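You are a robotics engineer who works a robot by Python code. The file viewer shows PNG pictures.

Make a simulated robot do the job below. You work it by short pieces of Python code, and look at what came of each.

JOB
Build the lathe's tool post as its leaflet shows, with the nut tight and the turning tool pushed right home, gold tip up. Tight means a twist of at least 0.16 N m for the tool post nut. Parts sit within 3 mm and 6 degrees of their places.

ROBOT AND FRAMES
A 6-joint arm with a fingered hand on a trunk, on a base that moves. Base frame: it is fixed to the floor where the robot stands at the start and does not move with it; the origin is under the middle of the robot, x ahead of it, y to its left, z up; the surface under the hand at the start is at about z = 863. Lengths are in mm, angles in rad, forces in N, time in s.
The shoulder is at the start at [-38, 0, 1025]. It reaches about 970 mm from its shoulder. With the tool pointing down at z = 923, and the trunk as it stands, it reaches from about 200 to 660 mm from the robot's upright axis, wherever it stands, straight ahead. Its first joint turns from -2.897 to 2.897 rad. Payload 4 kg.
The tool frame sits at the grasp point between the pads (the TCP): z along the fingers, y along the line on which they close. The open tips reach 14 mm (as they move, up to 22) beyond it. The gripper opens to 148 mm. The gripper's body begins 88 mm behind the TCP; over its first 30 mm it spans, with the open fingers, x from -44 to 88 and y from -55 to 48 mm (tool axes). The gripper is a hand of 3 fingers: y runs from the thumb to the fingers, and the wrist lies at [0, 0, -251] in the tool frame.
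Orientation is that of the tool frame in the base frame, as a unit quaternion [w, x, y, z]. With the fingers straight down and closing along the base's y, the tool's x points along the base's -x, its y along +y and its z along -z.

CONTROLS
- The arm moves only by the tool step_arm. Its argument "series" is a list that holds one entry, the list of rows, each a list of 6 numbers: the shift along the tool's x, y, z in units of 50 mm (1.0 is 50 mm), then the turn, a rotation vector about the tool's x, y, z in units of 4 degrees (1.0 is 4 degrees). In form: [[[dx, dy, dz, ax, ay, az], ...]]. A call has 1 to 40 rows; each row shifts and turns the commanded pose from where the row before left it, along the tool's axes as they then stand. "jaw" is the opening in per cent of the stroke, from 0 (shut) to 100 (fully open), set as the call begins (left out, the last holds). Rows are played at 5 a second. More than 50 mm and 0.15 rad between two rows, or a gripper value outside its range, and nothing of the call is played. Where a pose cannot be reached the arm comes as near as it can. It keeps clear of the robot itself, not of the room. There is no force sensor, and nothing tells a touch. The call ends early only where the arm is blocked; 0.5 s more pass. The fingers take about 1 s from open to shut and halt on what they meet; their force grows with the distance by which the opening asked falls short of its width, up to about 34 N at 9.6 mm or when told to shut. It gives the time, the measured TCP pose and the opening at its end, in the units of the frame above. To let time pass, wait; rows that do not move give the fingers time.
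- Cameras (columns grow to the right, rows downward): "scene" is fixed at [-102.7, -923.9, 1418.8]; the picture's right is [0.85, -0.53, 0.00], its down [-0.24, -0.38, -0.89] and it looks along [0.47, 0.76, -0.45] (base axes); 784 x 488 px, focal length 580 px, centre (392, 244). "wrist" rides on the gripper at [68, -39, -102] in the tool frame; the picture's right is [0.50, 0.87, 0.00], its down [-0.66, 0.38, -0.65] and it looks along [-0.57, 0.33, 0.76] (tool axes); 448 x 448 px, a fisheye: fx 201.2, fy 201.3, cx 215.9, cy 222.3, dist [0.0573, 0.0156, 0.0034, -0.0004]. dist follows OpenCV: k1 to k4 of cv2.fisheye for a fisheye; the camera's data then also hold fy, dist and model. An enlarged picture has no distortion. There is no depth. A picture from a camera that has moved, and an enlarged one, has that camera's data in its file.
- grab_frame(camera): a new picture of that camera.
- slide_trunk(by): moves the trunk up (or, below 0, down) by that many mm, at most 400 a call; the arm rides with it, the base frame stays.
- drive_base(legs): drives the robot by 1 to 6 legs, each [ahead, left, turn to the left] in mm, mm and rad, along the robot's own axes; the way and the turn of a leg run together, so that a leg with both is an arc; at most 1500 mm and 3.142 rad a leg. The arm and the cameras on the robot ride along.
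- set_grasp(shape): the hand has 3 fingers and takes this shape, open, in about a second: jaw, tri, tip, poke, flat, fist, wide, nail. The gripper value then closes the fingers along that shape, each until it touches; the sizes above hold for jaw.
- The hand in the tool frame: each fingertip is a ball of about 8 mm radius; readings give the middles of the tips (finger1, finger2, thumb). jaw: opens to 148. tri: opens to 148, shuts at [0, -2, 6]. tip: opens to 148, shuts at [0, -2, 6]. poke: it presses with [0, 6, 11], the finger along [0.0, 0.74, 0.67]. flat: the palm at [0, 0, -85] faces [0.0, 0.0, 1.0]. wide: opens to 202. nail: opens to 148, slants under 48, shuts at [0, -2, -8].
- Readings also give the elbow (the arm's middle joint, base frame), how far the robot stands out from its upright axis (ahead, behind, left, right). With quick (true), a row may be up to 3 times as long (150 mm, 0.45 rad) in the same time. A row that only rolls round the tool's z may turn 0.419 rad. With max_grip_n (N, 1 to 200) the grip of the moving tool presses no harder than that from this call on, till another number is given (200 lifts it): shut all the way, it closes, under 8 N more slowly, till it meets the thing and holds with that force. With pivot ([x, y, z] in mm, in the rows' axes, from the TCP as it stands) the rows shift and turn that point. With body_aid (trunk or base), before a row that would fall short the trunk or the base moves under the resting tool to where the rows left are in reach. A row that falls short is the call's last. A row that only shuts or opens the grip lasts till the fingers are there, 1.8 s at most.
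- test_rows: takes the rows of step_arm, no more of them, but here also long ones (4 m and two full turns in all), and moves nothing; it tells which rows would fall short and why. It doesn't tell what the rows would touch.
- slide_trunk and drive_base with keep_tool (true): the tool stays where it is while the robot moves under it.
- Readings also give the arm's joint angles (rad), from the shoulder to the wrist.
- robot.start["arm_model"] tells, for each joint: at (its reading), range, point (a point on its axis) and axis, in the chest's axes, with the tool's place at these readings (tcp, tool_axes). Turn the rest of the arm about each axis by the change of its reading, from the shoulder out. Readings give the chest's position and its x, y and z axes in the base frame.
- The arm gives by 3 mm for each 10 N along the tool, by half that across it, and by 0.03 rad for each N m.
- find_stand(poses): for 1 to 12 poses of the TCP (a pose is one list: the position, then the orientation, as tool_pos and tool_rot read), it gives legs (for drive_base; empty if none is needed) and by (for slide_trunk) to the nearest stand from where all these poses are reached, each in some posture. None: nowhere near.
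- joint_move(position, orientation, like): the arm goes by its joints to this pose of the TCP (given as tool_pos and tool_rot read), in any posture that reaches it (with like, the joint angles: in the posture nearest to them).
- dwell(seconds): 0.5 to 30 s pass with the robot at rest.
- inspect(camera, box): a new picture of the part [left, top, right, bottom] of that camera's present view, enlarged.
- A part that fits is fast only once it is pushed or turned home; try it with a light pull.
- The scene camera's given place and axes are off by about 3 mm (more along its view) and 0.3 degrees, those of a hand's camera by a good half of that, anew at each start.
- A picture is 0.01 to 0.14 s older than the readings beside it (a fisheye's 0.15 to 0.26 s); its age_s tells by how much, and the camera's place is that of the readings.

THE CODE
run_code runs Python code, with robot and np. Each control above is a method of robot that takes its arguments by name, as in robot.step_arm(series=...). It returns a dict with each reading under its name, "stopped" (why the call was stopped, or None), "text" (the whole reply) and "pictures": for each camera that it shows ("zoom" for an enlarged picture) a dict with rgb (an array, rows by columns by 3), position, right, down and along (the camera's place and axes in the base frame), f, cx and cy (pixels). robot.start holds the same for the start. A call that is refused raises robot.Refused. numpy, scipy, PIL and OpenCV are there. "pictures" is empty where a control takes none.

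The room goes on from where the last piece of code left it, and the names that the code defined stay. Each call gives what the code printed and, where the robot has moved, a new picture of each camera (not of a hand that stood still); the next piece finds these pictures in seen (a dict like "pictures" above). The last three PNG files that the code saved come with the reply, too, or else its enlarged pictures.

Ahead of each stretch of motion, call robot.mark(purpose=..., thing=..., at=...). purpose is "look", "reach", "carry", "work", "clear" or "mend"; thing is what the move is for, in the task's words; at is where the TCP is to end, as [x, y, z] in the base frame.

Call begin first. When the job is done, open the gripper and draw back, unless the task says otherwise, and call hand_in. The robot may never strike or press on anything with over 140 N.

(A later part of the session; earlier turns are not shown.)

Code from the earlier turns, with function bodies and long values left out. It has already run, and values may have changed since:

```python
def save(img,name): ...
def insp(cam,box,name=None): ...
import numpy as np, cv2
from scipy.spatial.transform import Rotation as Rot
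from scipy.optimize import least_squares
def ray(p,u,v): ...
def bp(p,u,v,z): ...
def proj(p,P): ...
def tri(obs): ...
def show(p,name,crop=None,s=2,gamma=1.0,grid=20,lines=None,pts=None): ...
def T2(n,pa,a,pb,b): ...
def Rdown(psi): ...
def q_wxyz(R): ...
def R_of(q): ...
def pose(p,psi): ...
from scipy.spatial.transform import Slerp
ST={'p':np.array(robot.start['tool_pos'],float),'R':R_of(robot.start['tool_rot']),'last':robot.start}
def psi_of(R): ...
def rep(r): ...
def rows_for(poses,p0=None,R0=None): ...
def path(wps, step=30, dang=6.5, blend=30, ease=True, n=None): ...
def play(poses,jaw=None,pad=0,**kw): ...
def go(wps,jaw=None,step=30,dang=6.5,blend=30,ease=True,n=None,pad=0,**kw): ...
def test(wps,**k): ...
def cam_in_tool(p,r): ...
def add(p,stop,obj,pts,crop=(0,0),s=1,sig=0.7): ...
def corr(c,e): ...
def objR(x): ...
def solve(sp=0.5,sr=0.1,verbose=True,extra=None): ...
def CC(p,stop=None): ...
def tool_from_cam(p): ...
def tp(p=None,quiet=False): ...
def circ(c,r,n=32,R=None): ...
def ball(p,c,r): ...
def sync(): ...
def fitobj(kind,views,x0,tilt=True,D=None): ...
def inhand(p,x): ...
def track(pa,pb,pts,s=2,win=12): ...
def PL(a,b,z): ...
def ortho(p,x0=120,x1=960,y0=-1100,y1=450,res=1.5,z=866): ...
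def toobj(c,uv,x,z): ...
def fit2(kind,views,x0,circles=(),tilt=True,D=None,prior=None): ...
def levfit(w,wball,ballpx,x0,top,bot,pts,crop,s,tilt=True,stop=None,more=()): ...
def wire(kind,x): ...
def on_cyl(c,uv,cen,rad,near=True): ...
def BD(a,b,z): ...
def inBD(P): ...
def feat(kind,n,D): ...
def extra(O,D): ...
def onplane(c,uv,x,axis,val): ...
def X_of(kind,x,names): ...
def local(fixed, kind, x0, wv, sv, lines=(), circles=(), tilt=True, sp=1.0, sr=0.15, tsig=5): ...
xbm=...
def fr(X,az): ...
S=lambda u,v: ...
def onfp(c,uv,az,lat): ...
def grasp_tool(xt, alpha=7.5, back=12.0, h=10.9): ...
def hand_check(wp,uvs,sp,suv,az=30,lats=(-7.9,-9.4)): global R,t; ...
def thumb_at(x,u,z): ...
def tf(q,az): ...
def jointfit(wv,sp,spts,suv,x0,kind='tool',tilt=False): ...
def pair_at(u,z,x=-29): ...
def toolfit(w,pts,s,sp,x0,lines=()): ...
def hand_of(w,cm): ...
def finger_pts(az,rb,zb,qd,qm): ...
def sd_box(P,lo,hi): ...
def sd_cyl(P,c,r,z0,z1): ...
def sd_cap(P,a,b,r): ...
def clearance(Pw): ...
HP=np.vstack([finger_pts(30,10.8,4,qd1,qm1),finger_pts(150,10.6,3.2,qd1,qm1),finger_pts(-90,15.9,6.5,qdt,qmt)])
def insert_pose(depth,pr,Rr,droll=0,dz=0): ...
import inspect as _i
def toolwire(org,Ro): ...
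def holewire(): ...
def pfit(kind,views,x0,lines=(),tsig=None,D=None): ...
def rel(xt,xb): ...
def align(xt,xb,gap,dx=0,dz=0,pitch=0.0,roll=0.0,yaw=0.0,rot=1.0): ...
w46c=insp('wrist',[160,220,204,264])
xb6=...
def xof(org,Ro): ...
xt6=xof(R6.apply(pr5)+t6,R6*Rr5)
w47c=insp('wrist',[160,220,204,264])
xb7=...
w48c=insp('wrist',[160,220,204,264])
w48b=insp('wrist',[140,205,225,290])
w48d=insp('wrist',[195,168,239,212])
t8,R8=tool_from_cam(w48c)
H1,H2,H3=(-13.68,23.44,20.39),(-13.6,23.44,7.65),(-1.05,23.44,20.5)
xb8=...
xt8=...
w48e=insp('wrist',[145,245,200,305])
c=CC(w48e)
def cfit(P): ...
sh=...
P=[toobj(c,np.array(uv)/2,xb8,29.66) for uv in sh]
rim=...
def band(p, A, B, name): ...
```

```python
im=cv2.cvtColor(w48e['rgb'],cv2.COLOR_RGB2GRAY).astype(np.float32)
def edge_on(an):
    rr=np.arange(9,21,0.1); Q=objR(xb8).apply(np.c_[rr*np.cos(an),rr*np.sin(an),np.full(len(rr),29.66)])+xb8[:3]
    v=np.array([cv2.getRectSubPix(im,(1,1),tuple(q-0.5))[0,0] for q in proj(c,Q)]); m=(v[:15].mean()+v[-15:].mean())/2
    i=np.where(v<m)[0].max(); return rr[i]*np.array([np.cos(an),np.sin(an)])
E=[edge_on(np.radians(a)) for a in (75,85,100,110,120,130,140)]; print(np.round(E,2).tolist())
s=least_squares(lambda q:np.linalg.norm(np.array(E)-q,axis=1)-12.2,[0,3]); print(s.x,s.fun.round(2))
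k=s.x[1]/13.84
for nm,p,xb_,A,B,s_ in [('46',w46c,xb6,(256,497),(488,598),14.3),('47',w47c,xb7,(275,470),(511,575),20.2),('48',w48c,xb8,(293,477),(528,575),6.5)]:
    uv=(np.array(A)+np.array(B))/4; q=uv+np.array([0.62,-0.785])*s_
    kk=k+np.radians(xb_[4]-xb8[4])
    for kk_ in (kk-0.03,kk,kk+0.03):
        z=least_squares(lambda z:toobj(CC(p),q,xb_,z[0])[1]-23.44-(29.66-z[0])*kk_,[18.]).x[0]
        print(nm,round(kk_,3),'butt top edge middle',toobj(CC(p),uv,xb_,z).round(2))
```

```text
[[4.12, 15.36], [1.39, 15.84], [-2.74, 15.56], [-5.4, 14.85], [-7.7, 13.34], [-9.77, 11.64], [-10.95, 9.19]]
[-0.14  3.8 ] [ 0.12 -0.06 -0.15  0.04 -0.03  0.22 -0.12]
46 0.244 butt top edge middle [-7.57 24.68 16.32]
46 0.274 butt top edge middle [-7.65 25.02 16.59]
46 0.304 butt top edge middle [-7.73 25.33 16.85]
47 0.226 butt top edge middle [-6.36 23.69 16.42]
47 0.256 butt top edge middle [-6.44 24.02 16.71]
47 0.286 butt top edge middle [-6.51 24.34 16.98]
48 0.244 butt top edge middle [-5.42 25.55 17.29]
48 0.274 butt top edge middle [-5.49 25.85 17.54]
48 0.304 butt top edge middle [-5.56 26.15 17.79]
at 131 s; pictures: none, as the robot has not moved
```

```python
cp=CC(w48c)['position']; Rb8=objR(xb8)
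E8=X_of('tool',xt8,['e+','e-']).mean(0); Et=Rb8.apply([-5.49,25.85,17.54])+xb8[:3]
sc=np.linalg.norm(Et-cp)/np.linalg.norm(E8-cp); print('scale',sc)
S8=cp+(X_of('tool',xt8,['g+','g-']).mean(0)-cp)*sc
print('butt top',Rb8.inv().apply(Et-xb8[:3]),'shoulder top',Rb8.inv().apply(S8-xb8[:3]))
dR=Rot.from_rotvec(Rb8.apply(np.radians([-1.3,0,0.9])))
Eg=Rb8.apply([-7.35,23.44+2.2,20.05])+xb8[:3]
f=lambda p,R_:(Eg+dR.apply(p-Et),dR*R_)
print('shoulder after',Rb8.inv().apply(f(S8,R8)[0]-xb8[:3]))
pa,Ra=f(t8,R8); dp=pa-t8; print(dp, Rb8.inv().apply(dp))
robot.mark(purpose='mend',thing='turning tool',at=[float(v) for v in (ST['p']+dp).round(0)])
r=go([(ST['p']+dp,dR*ST['R'])],n=2,pad=1)
w49c=insp('wrist',[160,220,204,264]); w49b=insp('wrist',[140,205,225,290])
show(CC(w49c),'a.png',s=2,gamma=0.5);show(CC(w49b),'b.png',s=2,gamma=0.5)
print(tool_from_cam(w49c)[0])
```

```text
scale 1.0106159631684184
butt top [-5.49 25.85 17.54] shoulder top [-4.41 88.91 20.22]
shoulder after [-7.26 88.76 21.3 ]
[-2.61 -0.54  1.33] [-2.62 -0.08  1.41]
t 131.9 pos [261.0, 233.0, 919.0] psi -79.37 lean [ 0.61 -3.93] w 15.7 stop None | cmd [257.89 231.34 919.87] -79.31
  tips [[7.5, 6.8, 3.2], [-6.9, 7.6, 2.9], [-0.4, -16.1, 6.1]] J [-1.248, 0.49, 0.0, 1.581, -0.237, 1.086, 1.189]
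[260.67 233.48 920.49]
at 132 s; pictures: scene, wrist, a.png, b.png
```

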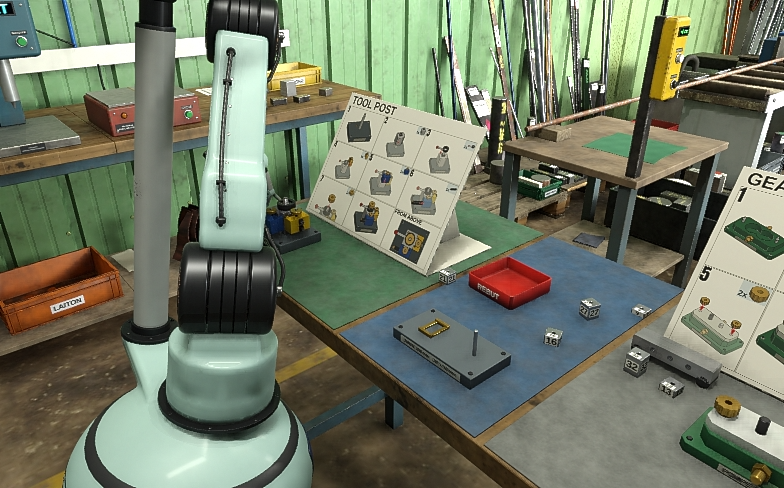

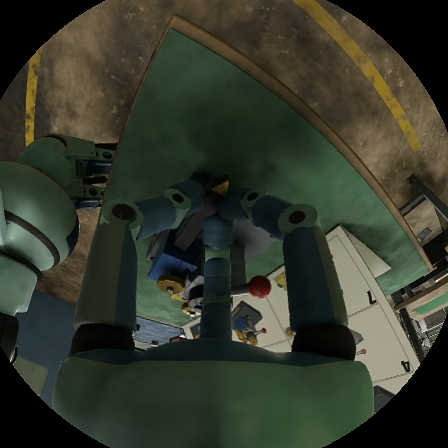

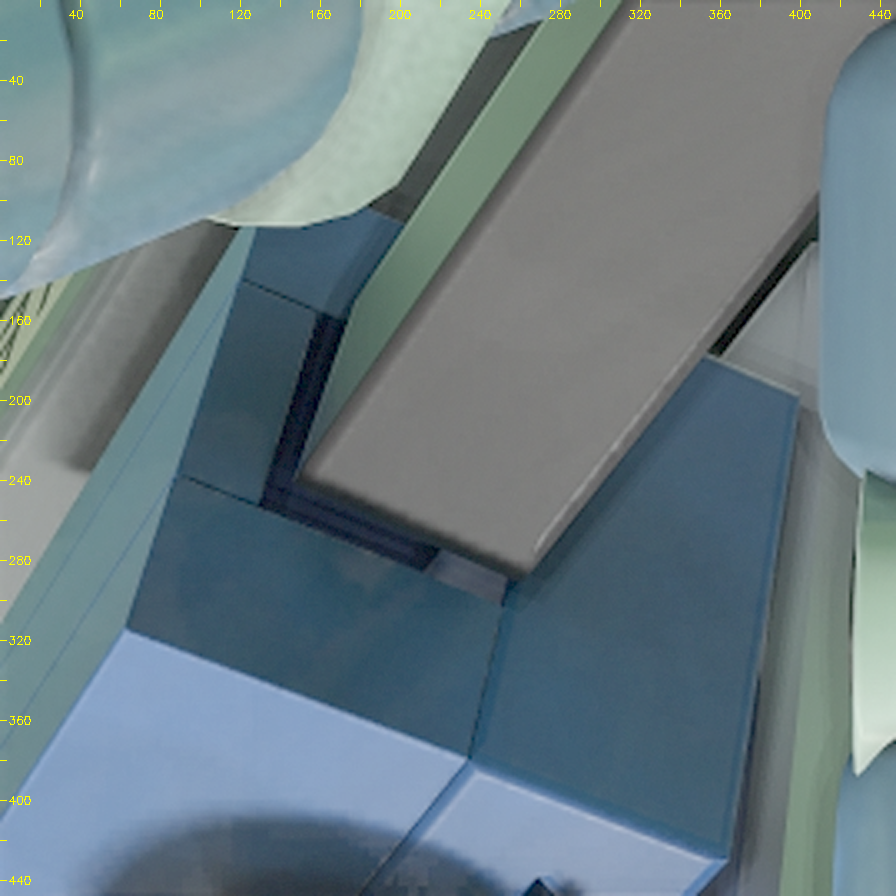

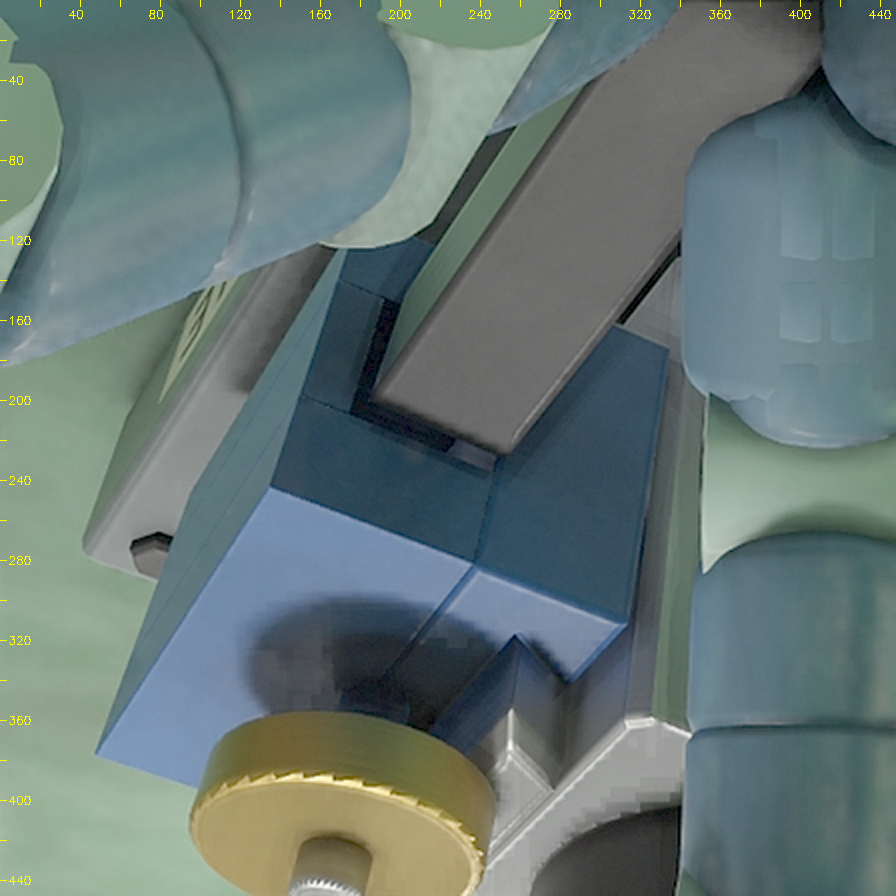

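```python
t9,R9=tool_from_cam(w49c)
xb9=pfit('blue',[(w49c,{'ot+':(126,630),'it+':(727,860),'ib+':(799,397),H1:(259,505),H2:(319,313),H3:(502,606)}),(w49b,{'ot+':(271,487),'it+':(628,624),'ot-':(96,752),'ib+':(669,348)})],xb8,tsig=0.5)
Rb9=objR(xb9)
Ein=R8.inv().apply(Et-t8); Sin=R8.inv().apply(S8-t8)
print('butt top',Rb9.inv().apply(R9.apply(Ein)+t9-xb9[:3]),'shoulder top',Rb9.inv().apply(R9.apply(Sin)+t9-xb9[:3]))
band(w49c,(293,477),(528,575),'49')
for g in (1.5,2,2.5,3):
    print(g,[onplane(CC(w49c),np.array(uv)/2,xb9,1,23.44+g).round(1).tolist() for uv in [(293,477),(349,298),(528,575)]])
```

```text
blue [277.04 160.85 898.49  10.18   0.33  -1.77] sd [0.24 0.4  0.31 0.24 0.22 0.22] res [0.0, 0.4, 0.5, -0.0, 0.1, 0.1, 0.1, 0.5, 0.2, -0.2, -0.3, -0.4, -0.4, 0.2, -0.2, -0.5, -0.2, -0.4, 0.1, 0.3, -0.6, -0.2]
butt top [-6.96 25.83 20.01] shoulder top [-6.98 88.94 21.54]
49 [9, 9, 9, 9, 9, 9, 10, 13, 18, 27, 35, 43, 51, 56, 59, 60, 60, 61, 61, 61, 61, 61, 60, 60, 60, 60, 61, 61, 61, 61, 61, 61, 61, 61, 61, 61, 61, 61, 61, 61, 61, 61, 61, 61, 61, 61]
1.5 [[-12.9, 24.9, 19.2], [-12.7, 24.9, 7.4], [-0.5, 24.9, 19.4]]
2 [[-13.0, 25.4, 19.6], [-12.8, 25.4, 7.8], [-0.6, 25.4, 19.8]]
2.5 [[-13.1, 25.9, 20.0], [-12.9, 25.9, 8.3], [-0.8, 25.9, 20.2]]
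3 [[-13.2, 26.4, 20.4], [-13.0, 26.4, 8.7], [-0.9, 26.4, 20.6]]
at 132 s; pictures: none, as the robot has not moved
```

```python
p0=ST['p'].copy(); R0=ST['R']
robot.mark(purpose='work',thing='turning tool',at=[float(v) for v in (p0+Rb9.apply([-0.35,-14,0])).round(0)])
ps=[(p0+Rb9.apply(d),R0) for d in [(-0.35,-0.8,0),(-0.35,-2,0),(-0.35,-3.4,0),(-0.35,-5,0),(-0.35,-6.8,0)]]
r=play(ps)
w50c=insp('wrist',[160,220,204,264]); w50b=insp('wrist',[140,205,225,290]); w50d=insp('wrist',[195,168,239,212])
show(CC(w50c),'a.png',s=2,gamma=0.5);show(CC(w50b),'b.png',s=2,gamma=0.5);show(CC(w50d),'c.png',s=2,gamma=0.5)
print(tool_from_cam(w50c)[0])
```

```text
t 133.3 pos [262.1, 226.3, 920.2] psi -79.37 lean [ 0.61 -3.93] w 15.5 stop None | cmd [258.74 224.58 919.85] -79.31
  tips [[7.5, 6.8, 3.2], [-8.6, 6.8, 3.3], [-0.4, -16.1, 6.1]] J [-1.241, 0.473, 0.0, 1.607, -0.239, 1.077, 1.185]
[262.51 225.59 920.71]
at 133 s; pictures: scene, wrist, a.png, b.png, c.png
```

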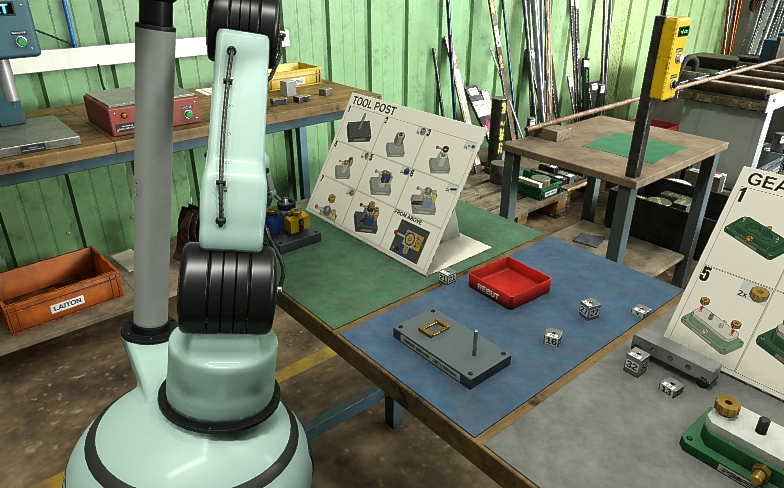

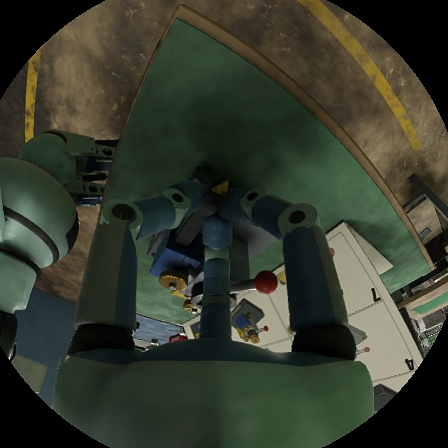

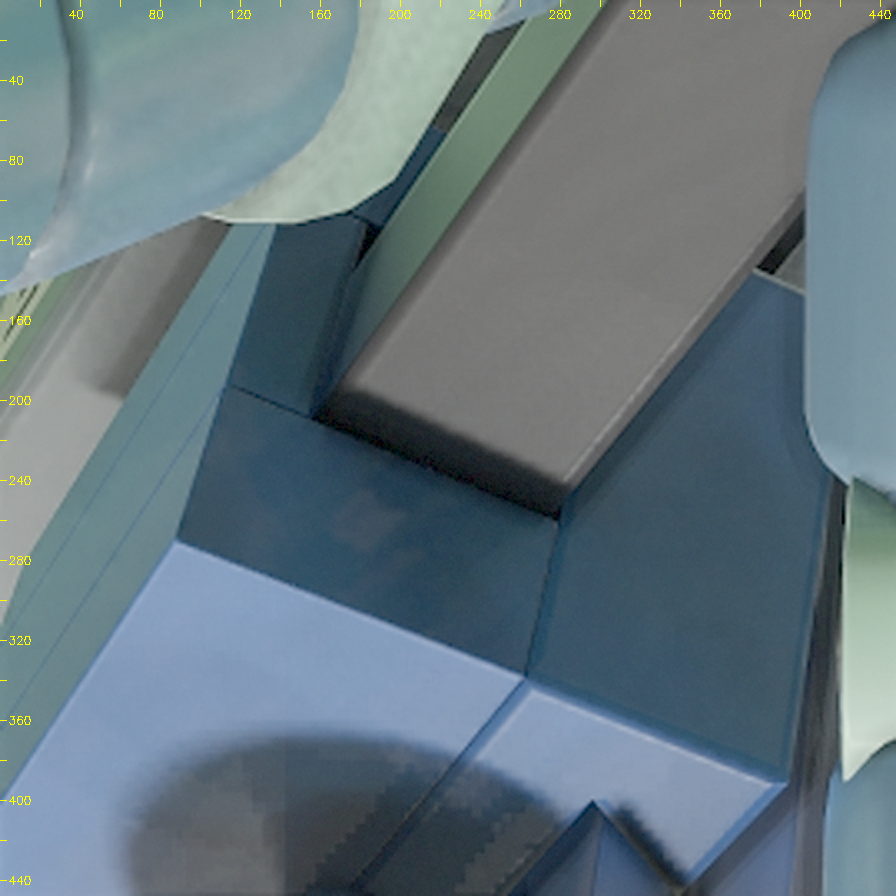

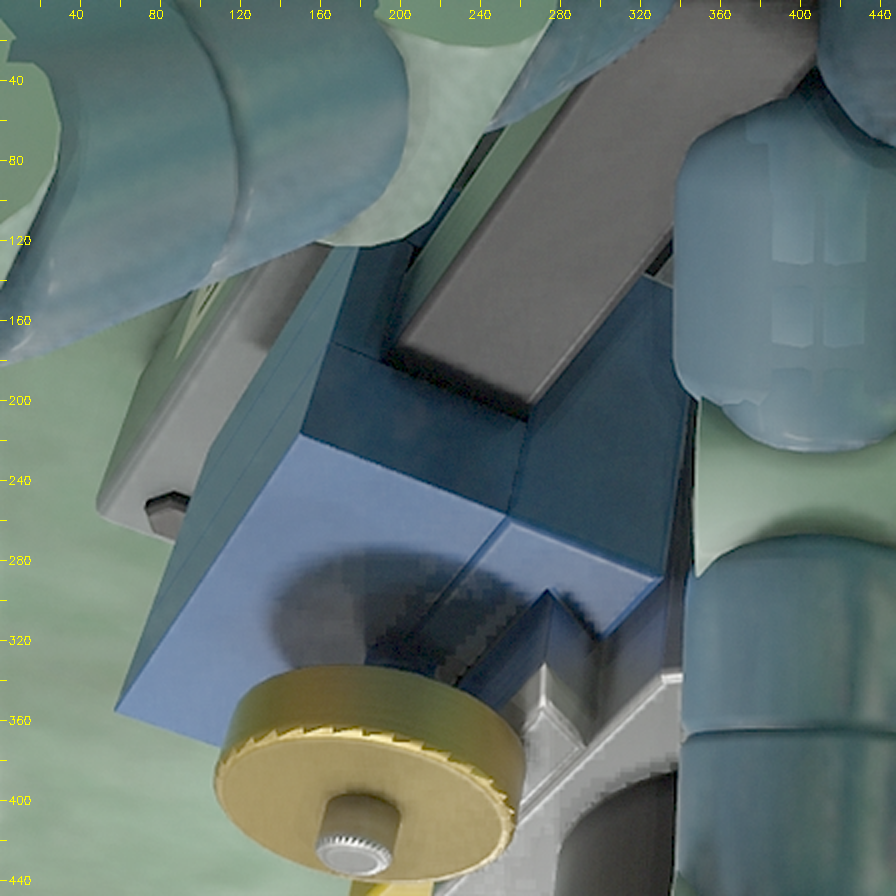

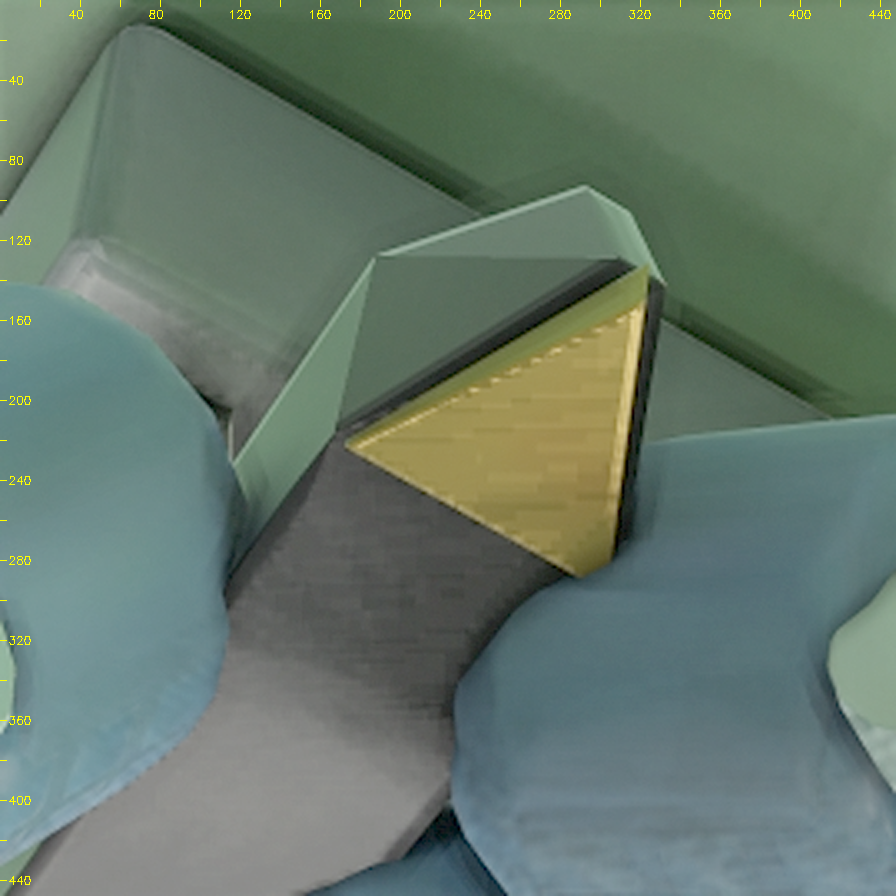

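```python
t10,R10=tool_from_cam(w50c)
xb10=pfit('blue',[(w50c,{'ot+':(176,540),'it+':(789,784),H1:(310,418),H3:(560,520)}),(w50b,{'ot+':(301,434),'it+':(664,578),'ot-':(114,709)})],xb9,tsig=0.5)
def canon(P,xb_): return objR(xbm).apply(objR(xb_).inv().apply(P-xb_[:3]))+xbm[:3]
Rb10=objR(xb10)
print('butt top',Rb10.inv().apply(R10.apply(Ein)+t10-xb10[:3]),'shoulder top',Rb10.inv().apply(R10.apply(Sin)+t10-xb10[:3]))
for d in (0,4,6,8,9,10,11):
    print(d,clearance(canon(R10.apply(HP)+t10+Rb10.apply([0,-d,0]),xb10)))
```

```text
blue [277.31 159.76 898.21   9.76   0.57  -1.85] sd [0.31 0.59 0.39 0.26 0.27 0.32] res [0.3, 0.2, 0.4, -0.1, 0.5, -0.1, -0.7, 0.4, -0.3, -0.2, -0.0, -0.2, -0.1, 0.1, 0.5, -0.2]
butt top [-6.7  18.88 20.42] shoulder top [-7.18 82.   21.71]
0 {'blue': 9.9, 'body': 7.2, 'disc': 19.1, 'ring': 13.4, 'handle': 7.0, 'ball': 18.3, 'plate': 18.5, 'table': 41.7}
4 {'blue': 6.4, 'body': 4.4, 'disc': 15.6, 'ring': 10.4, 'handle': 7.2, 'ball': 21.3, 'plate': 18.1, 'table': 41.6}
6 {'blue': 4.5, 'body': 3.7, 'disc': 13.9, 'ring': 9.1, 'handle': 7.3, 'ball': 21.6, 'plate': 18.1, 'table': 41.6}
8 {'blue': 2.6, 'body': 2.4, 'disc': 12.3, 'ring': 7.6, 'handle': 7.5, 'ball': 20.2, 'plate': 18.1, 'table': 41.6}
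9 {'blue': 1.8, 'body': 1.4, 'disc': 11.5, 'ring': 6.7, 'handle': 7.6, 'ball': 19.4, 'plate': 18.0, 'table': 41.5}
10 {'blue': 1.2, 'body': 0.4, 'disc': 10.7, 'ring': 5.8, 'handle': 7.6, 'ball': 18.6, 'plate': 18.0, 'table': 41.5}
11 {'blue': 1.2, 'body': 0.0, 'disc': 10.0, 'ring': 4.9, 'handle': 7.7, 'ball': 17.8, 'plate': 18.0, 'table': 41.5}
at 133 s; pictures: none, as the robot has not moved
```

```python
p0=ST['p'].copy(); R0=ST['R']
ps=[(p0+Rb10.apply([-0.3*min(1,d/4),-d,-0.4*min(1,d/4)]),R0) for d in (2,4.5,7,9)]
r=play(ps)
w51c=insp('wrist',[160,205,220,265]); w51b=insp('wrist',[150,165,270,285])
show(CC(w51c),'a.png',s=2,gamma=0.5);show(CC(w51b),'b.png',s=2,gamma=0.5)
print(tool_from_cam(w51c)[0])
```

```text
t 134.5 pos [262.4, 216.8, 920.2] psi -79.37 lean [ 0.61 -3.93] w 14.5 stop None | cmd [259.99 215.67 919.41] -79.31
  tips [[6.7, 8.9, 3.1], [-7.4, 6.9, 3.3], [-0.2, -15.0, 5.8]] J [-1.234, 0.452, 0.0, 1.639, -0.241, 1.063, 1.182]
[262.62 217.31 920.98]
at 135 s; pictures: scene, wrist, a.png, b.png
```

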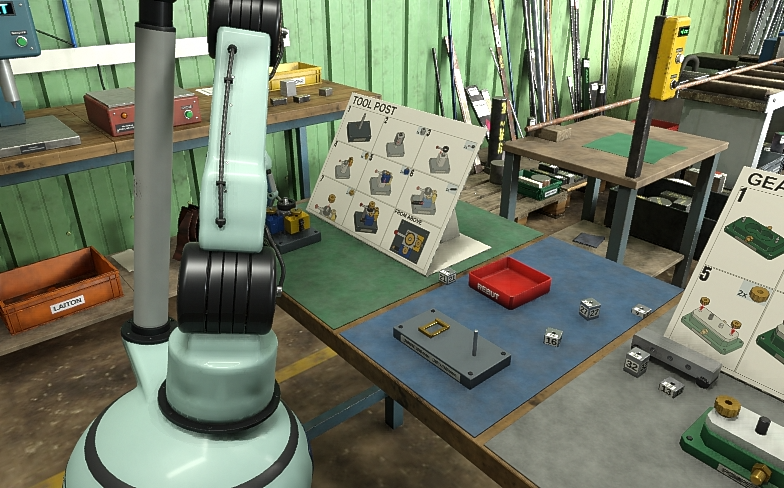

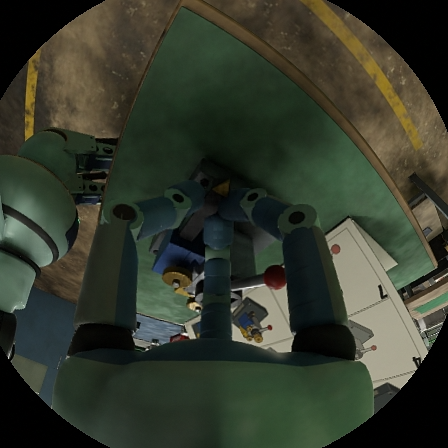

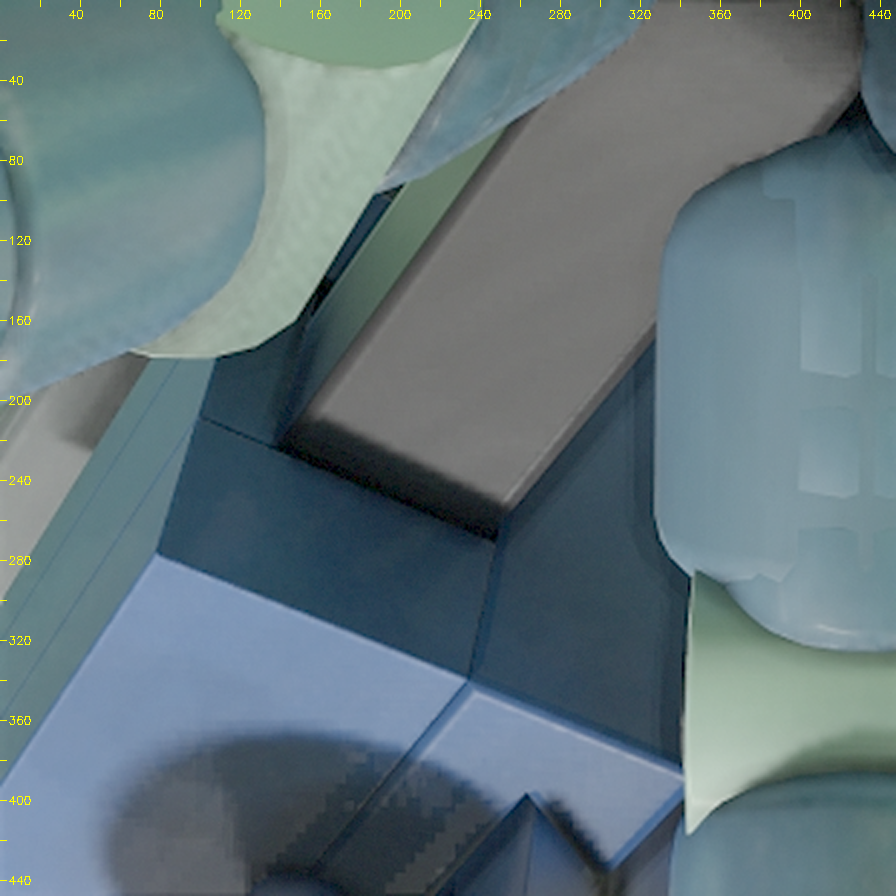

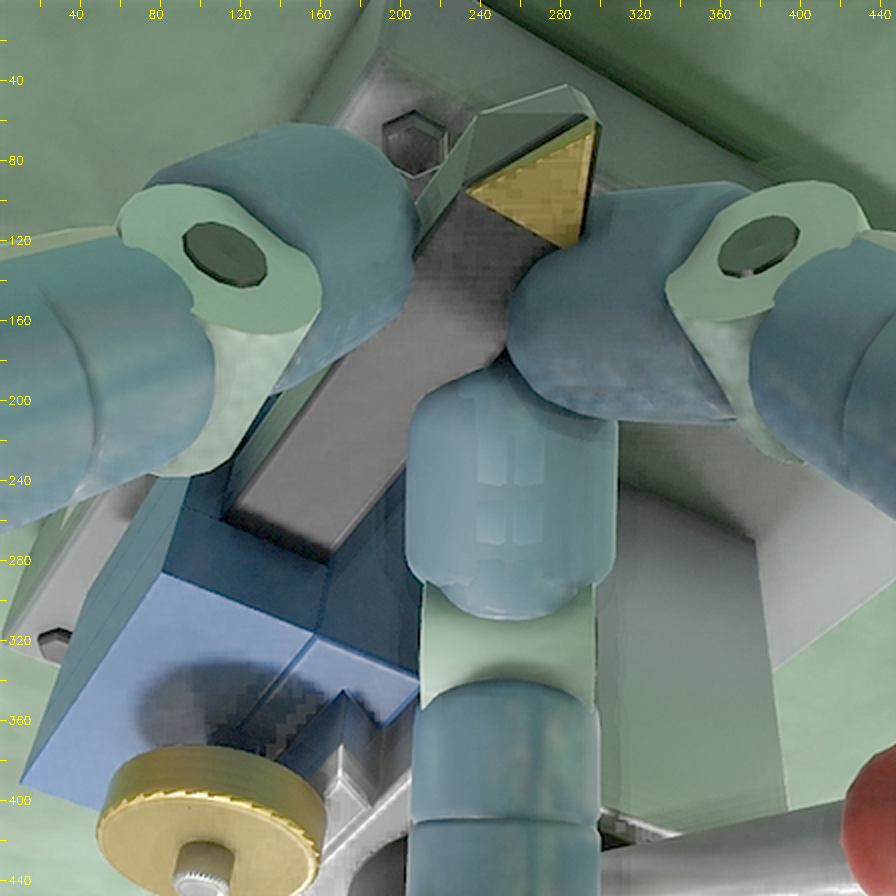

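```python
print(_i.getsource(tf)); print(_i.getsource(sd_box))
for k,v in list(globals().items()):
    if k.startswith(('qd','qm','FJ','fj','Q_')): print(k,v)
P=HP.reshape(3,-1,3)
for i in range(3):
    q=P[i]; print(q[:80].mean(0).round(1),q[400:448].mean(0).round(1),q[400+48+384:400+48+384+48].mean(0).round(1))
```

```text
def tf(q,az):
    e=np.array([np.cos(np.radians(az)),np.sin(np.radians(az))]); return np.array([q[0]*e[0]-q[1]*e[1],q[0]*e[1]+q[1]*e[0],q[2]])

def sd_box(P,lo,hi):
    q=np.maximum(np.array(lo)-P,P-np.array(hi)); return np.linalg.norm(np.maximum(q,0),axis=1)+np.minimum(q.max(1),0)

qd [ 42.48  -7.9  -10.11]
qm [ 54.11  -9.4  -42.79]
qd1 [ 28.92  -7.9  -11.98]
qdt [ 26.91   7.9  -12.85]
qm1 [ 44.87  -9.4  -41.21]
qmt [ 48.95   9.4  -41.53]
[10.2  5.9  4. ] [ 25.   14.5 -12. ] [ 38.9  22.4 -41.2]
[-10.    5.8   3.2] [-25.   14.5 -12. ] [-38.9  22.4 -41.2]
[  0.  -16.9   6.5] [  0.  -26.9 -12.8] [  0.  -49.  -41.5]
at 135 s; pictures: none, as the robot has not moved
```

```python
def hand_pts(w):
    rb=w/2+8
    return np.vstack([finger_pts(az,rb-1,6,(rb+17,0,-10.5),(44.9+0.63*(rb-11.5),0,-41.5)) for az in (30,150,270)])
H0=hand_pts(0)
Rbm=objR(xbm)
def Rpush(roll,pitch,yaw): return Rot.from_euler('z',xbm[3],degrees=True)*Rot.from_euler('y',-roll,degrees=True)*Rot.from_euler('x',-pitch,degrees=True)*Rdown(yaw)
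def push_pose(ytip,ztip,Rp):
    # groove between finger2 and thumb (tool frame) placed at the tool's tip
    g=np.array([-3.46,-2.0,6.0])*[2,2,1]
    return Rbm.apply([-7.35,ytip,ztip])+xbm[:3]-Rp.apply(g),Rp
for roll in (15,20,25,30):
  for pitch in (0,10):
    for yaw in (-60,-68):
        Rp=Rpush(roll,pitch,yaw); cs=[]
        for y in (92,84,76,68,60,56,52):
            p_,_=push_pose(y,16,Rp); c_=clearance(Rp.apply(H0)+p_); k_=min(c_,key=c_.get); cs.append((k_,c_[k_]))
        print(roll,pitch,yaw,cs)
print(Rpush(25,10,-60).apply([0,0,-1]),Rpush(25,10,-60).apply([[-6.9,4,0],[0,-8,0]]))
```

```text
15 0 -60 [('ball', 12.5), ('ball', 9.8), ('ball', 6.8), ('ball', 7.3), ('handle', 10.4), ('handle', 10.7), ('handle', 11.0)]
15 0 -68 [('ball', 11.9), ('ball', 8.3), ('ball', 7.9), ('ball', 10.7), ('handle', 12.0), ('handle', 12.2), ('body', 8.6)]
15 10 -60 [('ball', 17.5), ('ball', 13.7), ('ball', 9.6), ('ball', 7.0), ('ball', 8.1), ('ball', 9.8), ('handle', 10.9)]
15 10 -68 [('ball', 17.0), ('ball', 12.4), ('ball', 9.0), ('ball', 9.0), ('handle', 12.4), ('handle', 12.7), ('handle', 12.7)]
20 0 -60 [('ball', 17.1), ('ball', 14.2), ('ball', 11.0), ('ball', 10.9), ('ball', 14.0), ('handle', 14.4), ('body', 12.6)]
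20 0 -68 [('ball', 16.3), ('ball', 12.8), ('ball', 11.8), ('ball', 13.8), ('handle', 15.5), ('body', 13.4), ('body', 10.0)]
20 10 -60 [('ball', 21.6), ('ball', 17.4), ('ball', 13.2), ('ball', 10.9), ('ball', 11.9), ('ball', 13.5), ('handle', 14.6)]
20 10 -68 [('ball', 20.9), ('ball', 15.9), ('ball', 12.9), ('ball', 12.9), ('plate', 15.4), ('plate', 15.4), ('body', 13.7)]
25 0 -60 [('ball', 21.3), ('ball', 17.8), ('ball', 15.0), ('ball', 14.5), ('plate', 15.2), ('plate', 15.2), ('body', 13.7)]
25 0 -68 [('ball', 20.0), ('ball', 16.7), ('ball', 15.4), ('ball', 16.8), ('plate', 15.4), ('body', 14.8), ('body', 11.8)]
25 10 -60 [('ball', 25.1), ('ball', 21.0), ('ball', 16.8), ('ball', 14.7), ('plate', 14.9), ('plate', 14.5), ('plate', 14.5)]
25 10 -68 [('ball', 24.0), ('ball', 19.3), ('ball', 16.5), ('ball', 16.3), ('plate', 14.9), ('plate', 14.8), ('plate', 14.7)]
30 0 -60 [('ball', 24.9), ('ball', 21.3), ('ball', 18.6), ('plate', 16.4), ('plate', 14.8), ('plate', 14.7), ('plate', 14.7)]
30 0 -68 [('ball', 23.5), ('ball', 20.2), ('ball', 18.9), ('plate', 17.2), ('plate', 15.0), ('plate', 14.9), ('blue', 12.7)]
30 10 -60 [('ball', 28.1), ('ball', 24.1), ('plate', 19.9), ('plate', 15.8), ('plate', 14.3), ('plate', 13.9), ('plate', 13.9)]
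30 10 -68 [('ball', 26.9), ('ball', 22.6), ('ball', 19.9), ('plate', 16.3), ('plate', 14.6), ('plate', 14.3), ('plate', 14.2)]
[-0.44  0.11  0.89] [[ 6.52 -2.93  3.55]
 [-5.87 -4.92 -2.3 ]]
at 135 s; pictures: none, as the robot has not moved
```

```python
t11,R11=tool_from_cam(w51c)
xb11=pfit('blue',[(w51c,{'ot+':(156,553),H1:(277,447),H3:(497,541)}),(w51b,{'ot+':(161,572),'it+':(421,680),'ot-':(20,782)})],xb10,tsig=0.3)
tc=canon(t11,xb11); Rc=Rbm*objR(xb11).inv()*R11
print('TCP in blue',Rbm.inv().apply(tc-xbm[:3]))
def sd_tool(Pw,ysh=73.0,droop=0.07):
    Q=Rbm.inv().apply(Pw-xbm[:3])-[-7.35,0,13.6]; Q[:,2]+=droop*(Q[:,1]-23.44)
    d=sd_box(Q,(-6,10,-6),(6,ysh+11.5,7)); fl=(np.abs(Q[:,0])*11.3+(Q[:,1]-ysh-11.5)*6)/np.hypot(11.3,6)
    return round(float(np.maximum(d,fl).min()),1)
Rp=Rpush(17,4,-60); pP,_=push_pose(96,13.5,Rp)
sl=Slerp([0,1],Rot.concatenate([Rc,Rp]))
Wc=[(tc+Rbm.apply([0,3,0]),Rc),(tc+Rbm.apply([-0.5,11,2]),sl(0.08)),(tc+Rbm.apply([-1.5,22,8]),sl(0.28)),(tc+Rbm.apply([-3,33,11]),sl(0.5)),(tc+Rbm.apply([-4,42,9]),sl(0.72)),(pP+Rbm.apply([0,2,3]),sl(0.9)),(pP,Rp)]
H26=hand_pts(26)
for p_,R_ in [(tc,Rc)]+Wc:
    Pw=R_.apply(H26)+p_; c_=clearance(Pw); k_=sorted(c_,key=c_.get)[:2]
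    print(Rbm.inv().apply(p_-xbm[:3]).round(1),[(k,c_[k]) for k in k_],'tool',sd_tool(Pw),sd_tool(Pw,droop=0))
for w in (20,12,6,0): print(w,sd_tool(Rp.apply(hand_pts(w))+pP))
```

```text
blue [276.93 157.57 897.68   9.69   0.36  -2.03] sd [0.29 0.6  0.44 0.25 0.22 0.25] res [0.3, -0.0, -1.2, 0.6, -2.5, 0.7, 0.4, -0.2, 2.8, 0.1, 0.1, -1.3, -0.7, -0.6]
TCP in blue [-3.22 61.3  23.42]
[-3.2 61.3 23.4] [('body', -2.0), ('blue', -0.8)] tool -1.0 -1.1
[-3.2 64.3 23.4] [('body', 0.2), ('blue', 1.1)] tool -1.0 -1.1
[-3.7 72.3 25.4] [('handle', 4.1), ('body', 5.7)] tool -0.1 -0.5
[-4.7 83.3 31.4] [('handle', 3.9), ('ball', 7.7)] tool 4.7 2.6
[-6.2 94.3 34.4] [('ball', 0.4), ('handle', 3.9)] tool 8.8 5.7
[ -7.2 103.3  32.4] [('ball', 7.6), ('handle', 11.1)] tool 11.1 8.5
[ -8.8 106.5  21.6] [('ball', 10.2), ('handle', 13.7)] tool 9.9 9.9
[ -8.8 104.5  18.6] [('ball', 9.4), ('handle', 12.9)] tool 10.0 10.0
20 8.5
12 6.5
6 6.1
0 6.1
at 135 s; pictures: none, as the robot has not moved
```

```python
e=least_squares(lambda q:(Rpush(*q).inv()*Rc).as_rotvec(),[0,4,-89]).x; print(e)
Rp=Rpush(19,4,-60); pP,_=push_pose(96,13.5,Rp)
Wc=[(tc+Rbm.apply([0,3,0]),Rc),(tc+Rbm.apply([-0.5,10,1.5]),Rpush(e[0]+3,4,e[2])),(tc+Rbm.apply([-1.5,19,7]),Rpush(8,4,-88)),(tc+Rbm.apply([-3,29,11]),Rpush(13,4,-84)),(tc+Rbm.apply([-4.5,38,11]),Rpush(17,4,-78)),(tc+Rbm.apply([-5.5,44,7]),Rpush(19,4,-71)),(pP+Rbm.apply([0,1.5,4]),Rpush(19,4,-64)),(pP,Rp)]
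for p_,R_ in [(tc,Rc)]+Wc:
    Pw=R_.apply(H26)+p_; c_=clearance(Pw); k_=sorted(c_,key=c_.get)[:2]
    print(Rbm.inv().apply(p_-xbm[:3]).round(1),[(k,c_[k]) for k in k_],'tool',sd_tool(Pw),sd_tool(Pw,droop=0))
# canonical -> commanded
dRc=ST['R']*Rc.inv(); pc0=ST['p'].copy(); dRb=objR(xb10)*Rbm.inv()
def tocmd(p_,R_): return pc0+dRb.apply(p_-tc),dRc*R_
print(np.degrees(dRc.as_rotvec()),np.degrees(dRb.as_rotvec()))
ps=[tocmd(*w) for w in Wc]
print(np.round(rows_for(ps),2))
Rq=ps[-1][1]; tail=[(ps[-1][0]+Rb10.apply([0,-45,3]),Rq)]
print(robot.test_rows(series=[rows_for(ps+tail)])['text'])
```

```text
[ -0.76   3.36 -89.15]
[-3.2 61.3 23.4] [('body', -2.0), ('blue', -0.8)] tool -1.0 -1.1
[-3.2 64.3 23.4] [('body', 0.2), ('blue', 1.1)] tool -1.0 -1.1
[-3.7 71.3 24.9] [('body', 4.6), ('handle', 6.5)] tool -0.5 -1.2
[-4.7 80.3 30.4] [('handle', 10.0), ('body', 15.3)] tool 3.0 1.2
[-6.2 90.3 34.4] [('ball', 9.3), ('handle', 11.0)] tool 7.7 4.9
[-7.7 99.3 34.4] [('ball', 8.1), ('handle', 11.6)] tool 9.7 6.7
[ -8.7 105.3  30.4] [('ball', 12.8), ('handle', 16.3)] tool 10.1 7.3
[ -9.  106.   22.6] [('ball', 12.6), ('handle', 16.1)] tool 9.2 9.2
[ -9.  104.5  18.6] [('ball', 10.8), ('handle', 14.3)] tool 9.8 9.8
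[-0.55 -0.74  0.79] [-0.37 -0.51  0.7 ]
[[ 0.06  0.   -0.    0.    0.    0.  ]
 [ 0.14 -0.01 -0.04 -0.75 -0.17  0.05]
 [ 0.17 -0.02 -0.13 -1.44 -0.04 -0.19]
 [ 0.19 -0.01 -0.1  -1.24 -0.09 -0.91]
 [ 0.18 -0.01 -0.02 -0.99 -0.16 -1.43]
 [ 0.13 -0.01  0.06 -0.48 -0.13 -1.71]
 [ 0.04 -0.04  0.15  0.   -0.   -1.75]
 [-0.01 -0.03  0.08  0.    0.   -1.  ]]
would fall short: row 6 (row 6: the arm would meet the robot's body; short by 7.0 mm and 0.122 rad; another posture of the arm reaches the last pose; with body_aid the robot looks for a place from which the rows are in reach)
fingertips at the last pose, as now bent (base frame): [[261.0, 225.0, 916.0], [268.0, 214.0, 919.0], [249.0, 205.0, 909.0]]
at 135 s; pictures: scene, wrist
```

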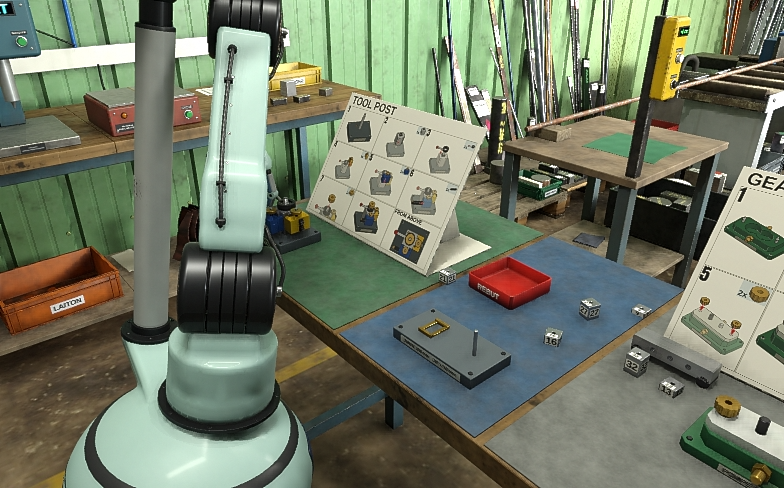

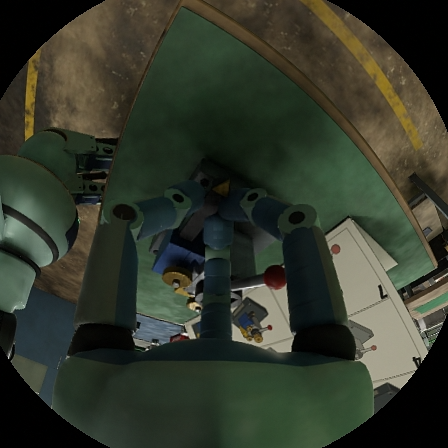

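```python
def mk(roll,pitch,yaw):
    Rp=Rpush(roll,pitch,yaw); pP,_=push_pose(96,13.5,Rp); dy=yaw+89
    Wc=[(tc+Rbm.apply([0,3,0]),Rc),(tc+Rbm.apply([-0.5,10,1.5]),Rpush(e[0]+3,4,e[2])),(tc+Rbm.apply([-1.5,19,7]),Rpush(min(8,roll),4,-88)),(tc+Rbm.apply([-3,29,11]),Rpush(min(13,roll),4+(pitch-4)*.3,-89+dy*.17)),(tc+Rbm.apply([-4.5,38,11]),Rpush(min(17,roll),4+(pitch-4)*.6,-89+dy*.38)),(tc+Rbm.apply([-5.5,44,7]),Rpush(roll,pitch,-89+dy*.62)),(pP+Rbm.apply([0,1.5,4]),Rpush(roll,pitch,-89+dy*.86)),(pP,Rp)]
    return Wc,Rp,pP
for roll,pitch,yaw in [(15,4,-60),(13,4,-62),(11,4,-64),(15,10,-60),(15,-4,-60)]:
    Wc,Rp,pP=mk(roll,pitch,yaw); ps=[tocmd(*w) for w in Wc]; tail=[(ps[-1][0]+Rb10.apply([0,-45,3]),ps[-1][1])]
    cl=[min(clearance(R_.apply(H26)+p_).values()) for p_,R_ in Wc]
    cp_=[min(clearance(Rp.apply(H0)+push_pose(y,16,Rp)[0]).values()) for y in (92,84,76,68,60,56,52)]
    print(roll,pitch,yaw,cl,cp_,robot.test_rows(series=[rows_for(ps+tail)])['text'][:130])
print(robot.start['arm_model'])
```

```text
15 4 -60 [0.2, 4.6, 10.0, 9.4, 7.2, 11.0, 9.9, 8.0] [14.8, 11.2, 7.7, 6.9, 9.8, 10.7, 11.0] every row is in reach
fingertips at the last pose, as now bent (base frame): [[261.0, 225.0, 915.0], [269.0, 214.0, 918.0], [249.0
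13 4 -62 [0.2, 4.6, 10.0, 9.6, 6.7, 10.0, 8.6, 6.4] [12.6, 9.3, 5.8, 5.6, 9.3, 9.5, 9.7] every row is in reach
fingertips at the last pose, as now bent (base frame): [[262.0, 225.0, 916.0], [269.0, 213.0, 918.0], [249.0
11 4 -64 [0.2, 4.6, 10.0, 9.5, 6.0, 8.6, 7.0, 5.1] [10.5, 7.4, 3.8, 4.4, 8.2, 8.3, 8.5] every row is in reach
fingertips at the last pose, as now bent (base frame): [[262.0, 225.0, 915.0], [269.0, 213.0, 917.0], [248.0
15 10 -60 [0.2, 4.6, 10.0, 9.3, 8.2, 13.1, 12.3, 10.8] [17.5, 13.7, 9.6, 7.0, 8.1, 9.8, 10.9] would fall short: row 6 (row 6: the arm would meet the robot's body; short by 4.0 mm and 0.087 rad; another posture of the arm rea
15 -4 -60 [0.2, 4.6, 10.0, 9.5, 6.2, 7.6, 6.3, 4.8] [10.4, 8.2, 6.1, 7.9, 10.3, 10.5, 10.3] every row is in reach
fingertips at the last pose, as now bent (base frame): [[260.0, 225.0, 918.0], [268.0, 213.0, 919.0], [249.0
{'at': [-0.03857, -0.17296, 0.0, 1.45229, -0.00733, 1.6736, -1.53362], 'range': [[-2.86234, 2.86234], [-1.46608, 2.05949], [0.0, 0.0], [0.03491, 2.56563], [-2.86234, 2.86234], [-2.00713, 2.00713], [-3.00197, 3.00197]], 'point': [[30.0, 0.0, -167.5], [30.0, 0.0, 0.0], [10.7, -0.7, 110.6], [3.0, -1.0, 375.4], [97.9, 2.6, 443.6], [322.9, 11.3, 511.1], [336.0, 11.3, 442.4]], 'axis': [[0.0, 0.0, -1.0], [-0.0386, 0.9993, 0.0], [0.0, 0.0, 0.0], [-0.0386, 0.9993, 0.0], [0.9571, 0.037, 0.2875], [-0.0365, 0.9993, -0.007], [0.1878, 0.0, -0.9822]], 'slides': [False, False, False, False, False, False, False], 'tcp': [369.9, 11.3, 264.9], 'tool_axes': [[-0.9822, -0.0001, -0.1878], [-0.0001, 1.0, 0.0], [0.1878, 0.0, -0.9822]]}
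at 135 s; pictures: scene, wrist
```

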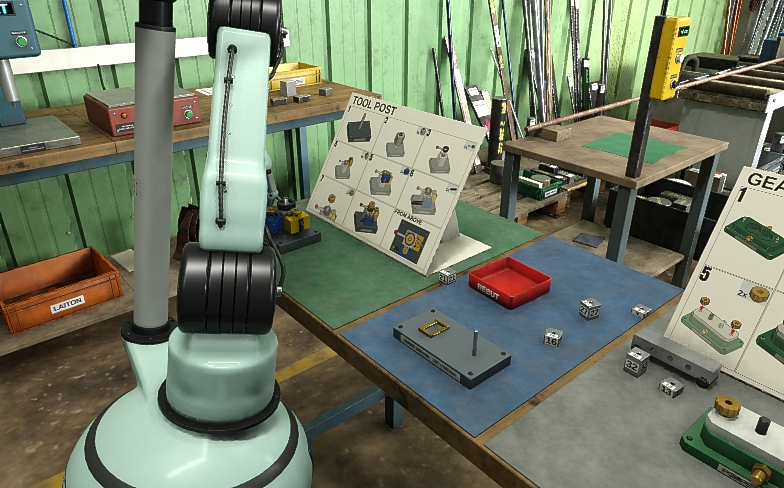

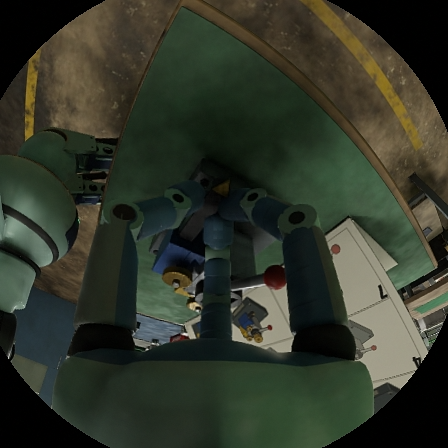

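```python
Wc,Rp,pP=mk(14,3,-62); Wc[0]=(tc+Rbm.apply([0,2,0]),Rc)
ps=[tocmd(*w) for w in Wc]
print([min(clearance(R_.apply(H26)+p_).values()) for p_,R_ in Wc])
robot.mark(purpose='reach',thing='turning tool tip',at=[float(v) for v in ps[-1][0].round(0)])
r=play(ps,jaw=17.5)
w52b=insp('wrist',[130,165,270,305]); w52c=insp('wrist',[140,195,220,275])
show(CC(w52c),'a.png',s=2,gamma=0.5);show(CC(w52b),'b.png',s=2,gamma=0.5)
print(tool_from_cam(w52c)[0])
```

```text
[-0.3, 4.6, 10.0, 9.6, 7.0, 10.0, 8.7, 6.8]
t 136.6 pos [251.2, 260.5, 914.9] psi -51.72 lean [14.89 -0.91] w 25.7 stop None | cmd [247.84 257.29 914.91] -51.46
  tips [[16.9, 10.2, 5.9], [-18.1, 10.2, 5.1], [0.2, -20.7, 5.8]] J [-1.381, 0.51, 0.0, 1.632, -0.538, 1.002, 1.035]
[250.89 260.78 915.17]
at 137 s; pictures: scene, wrist, a.png, b.png
```

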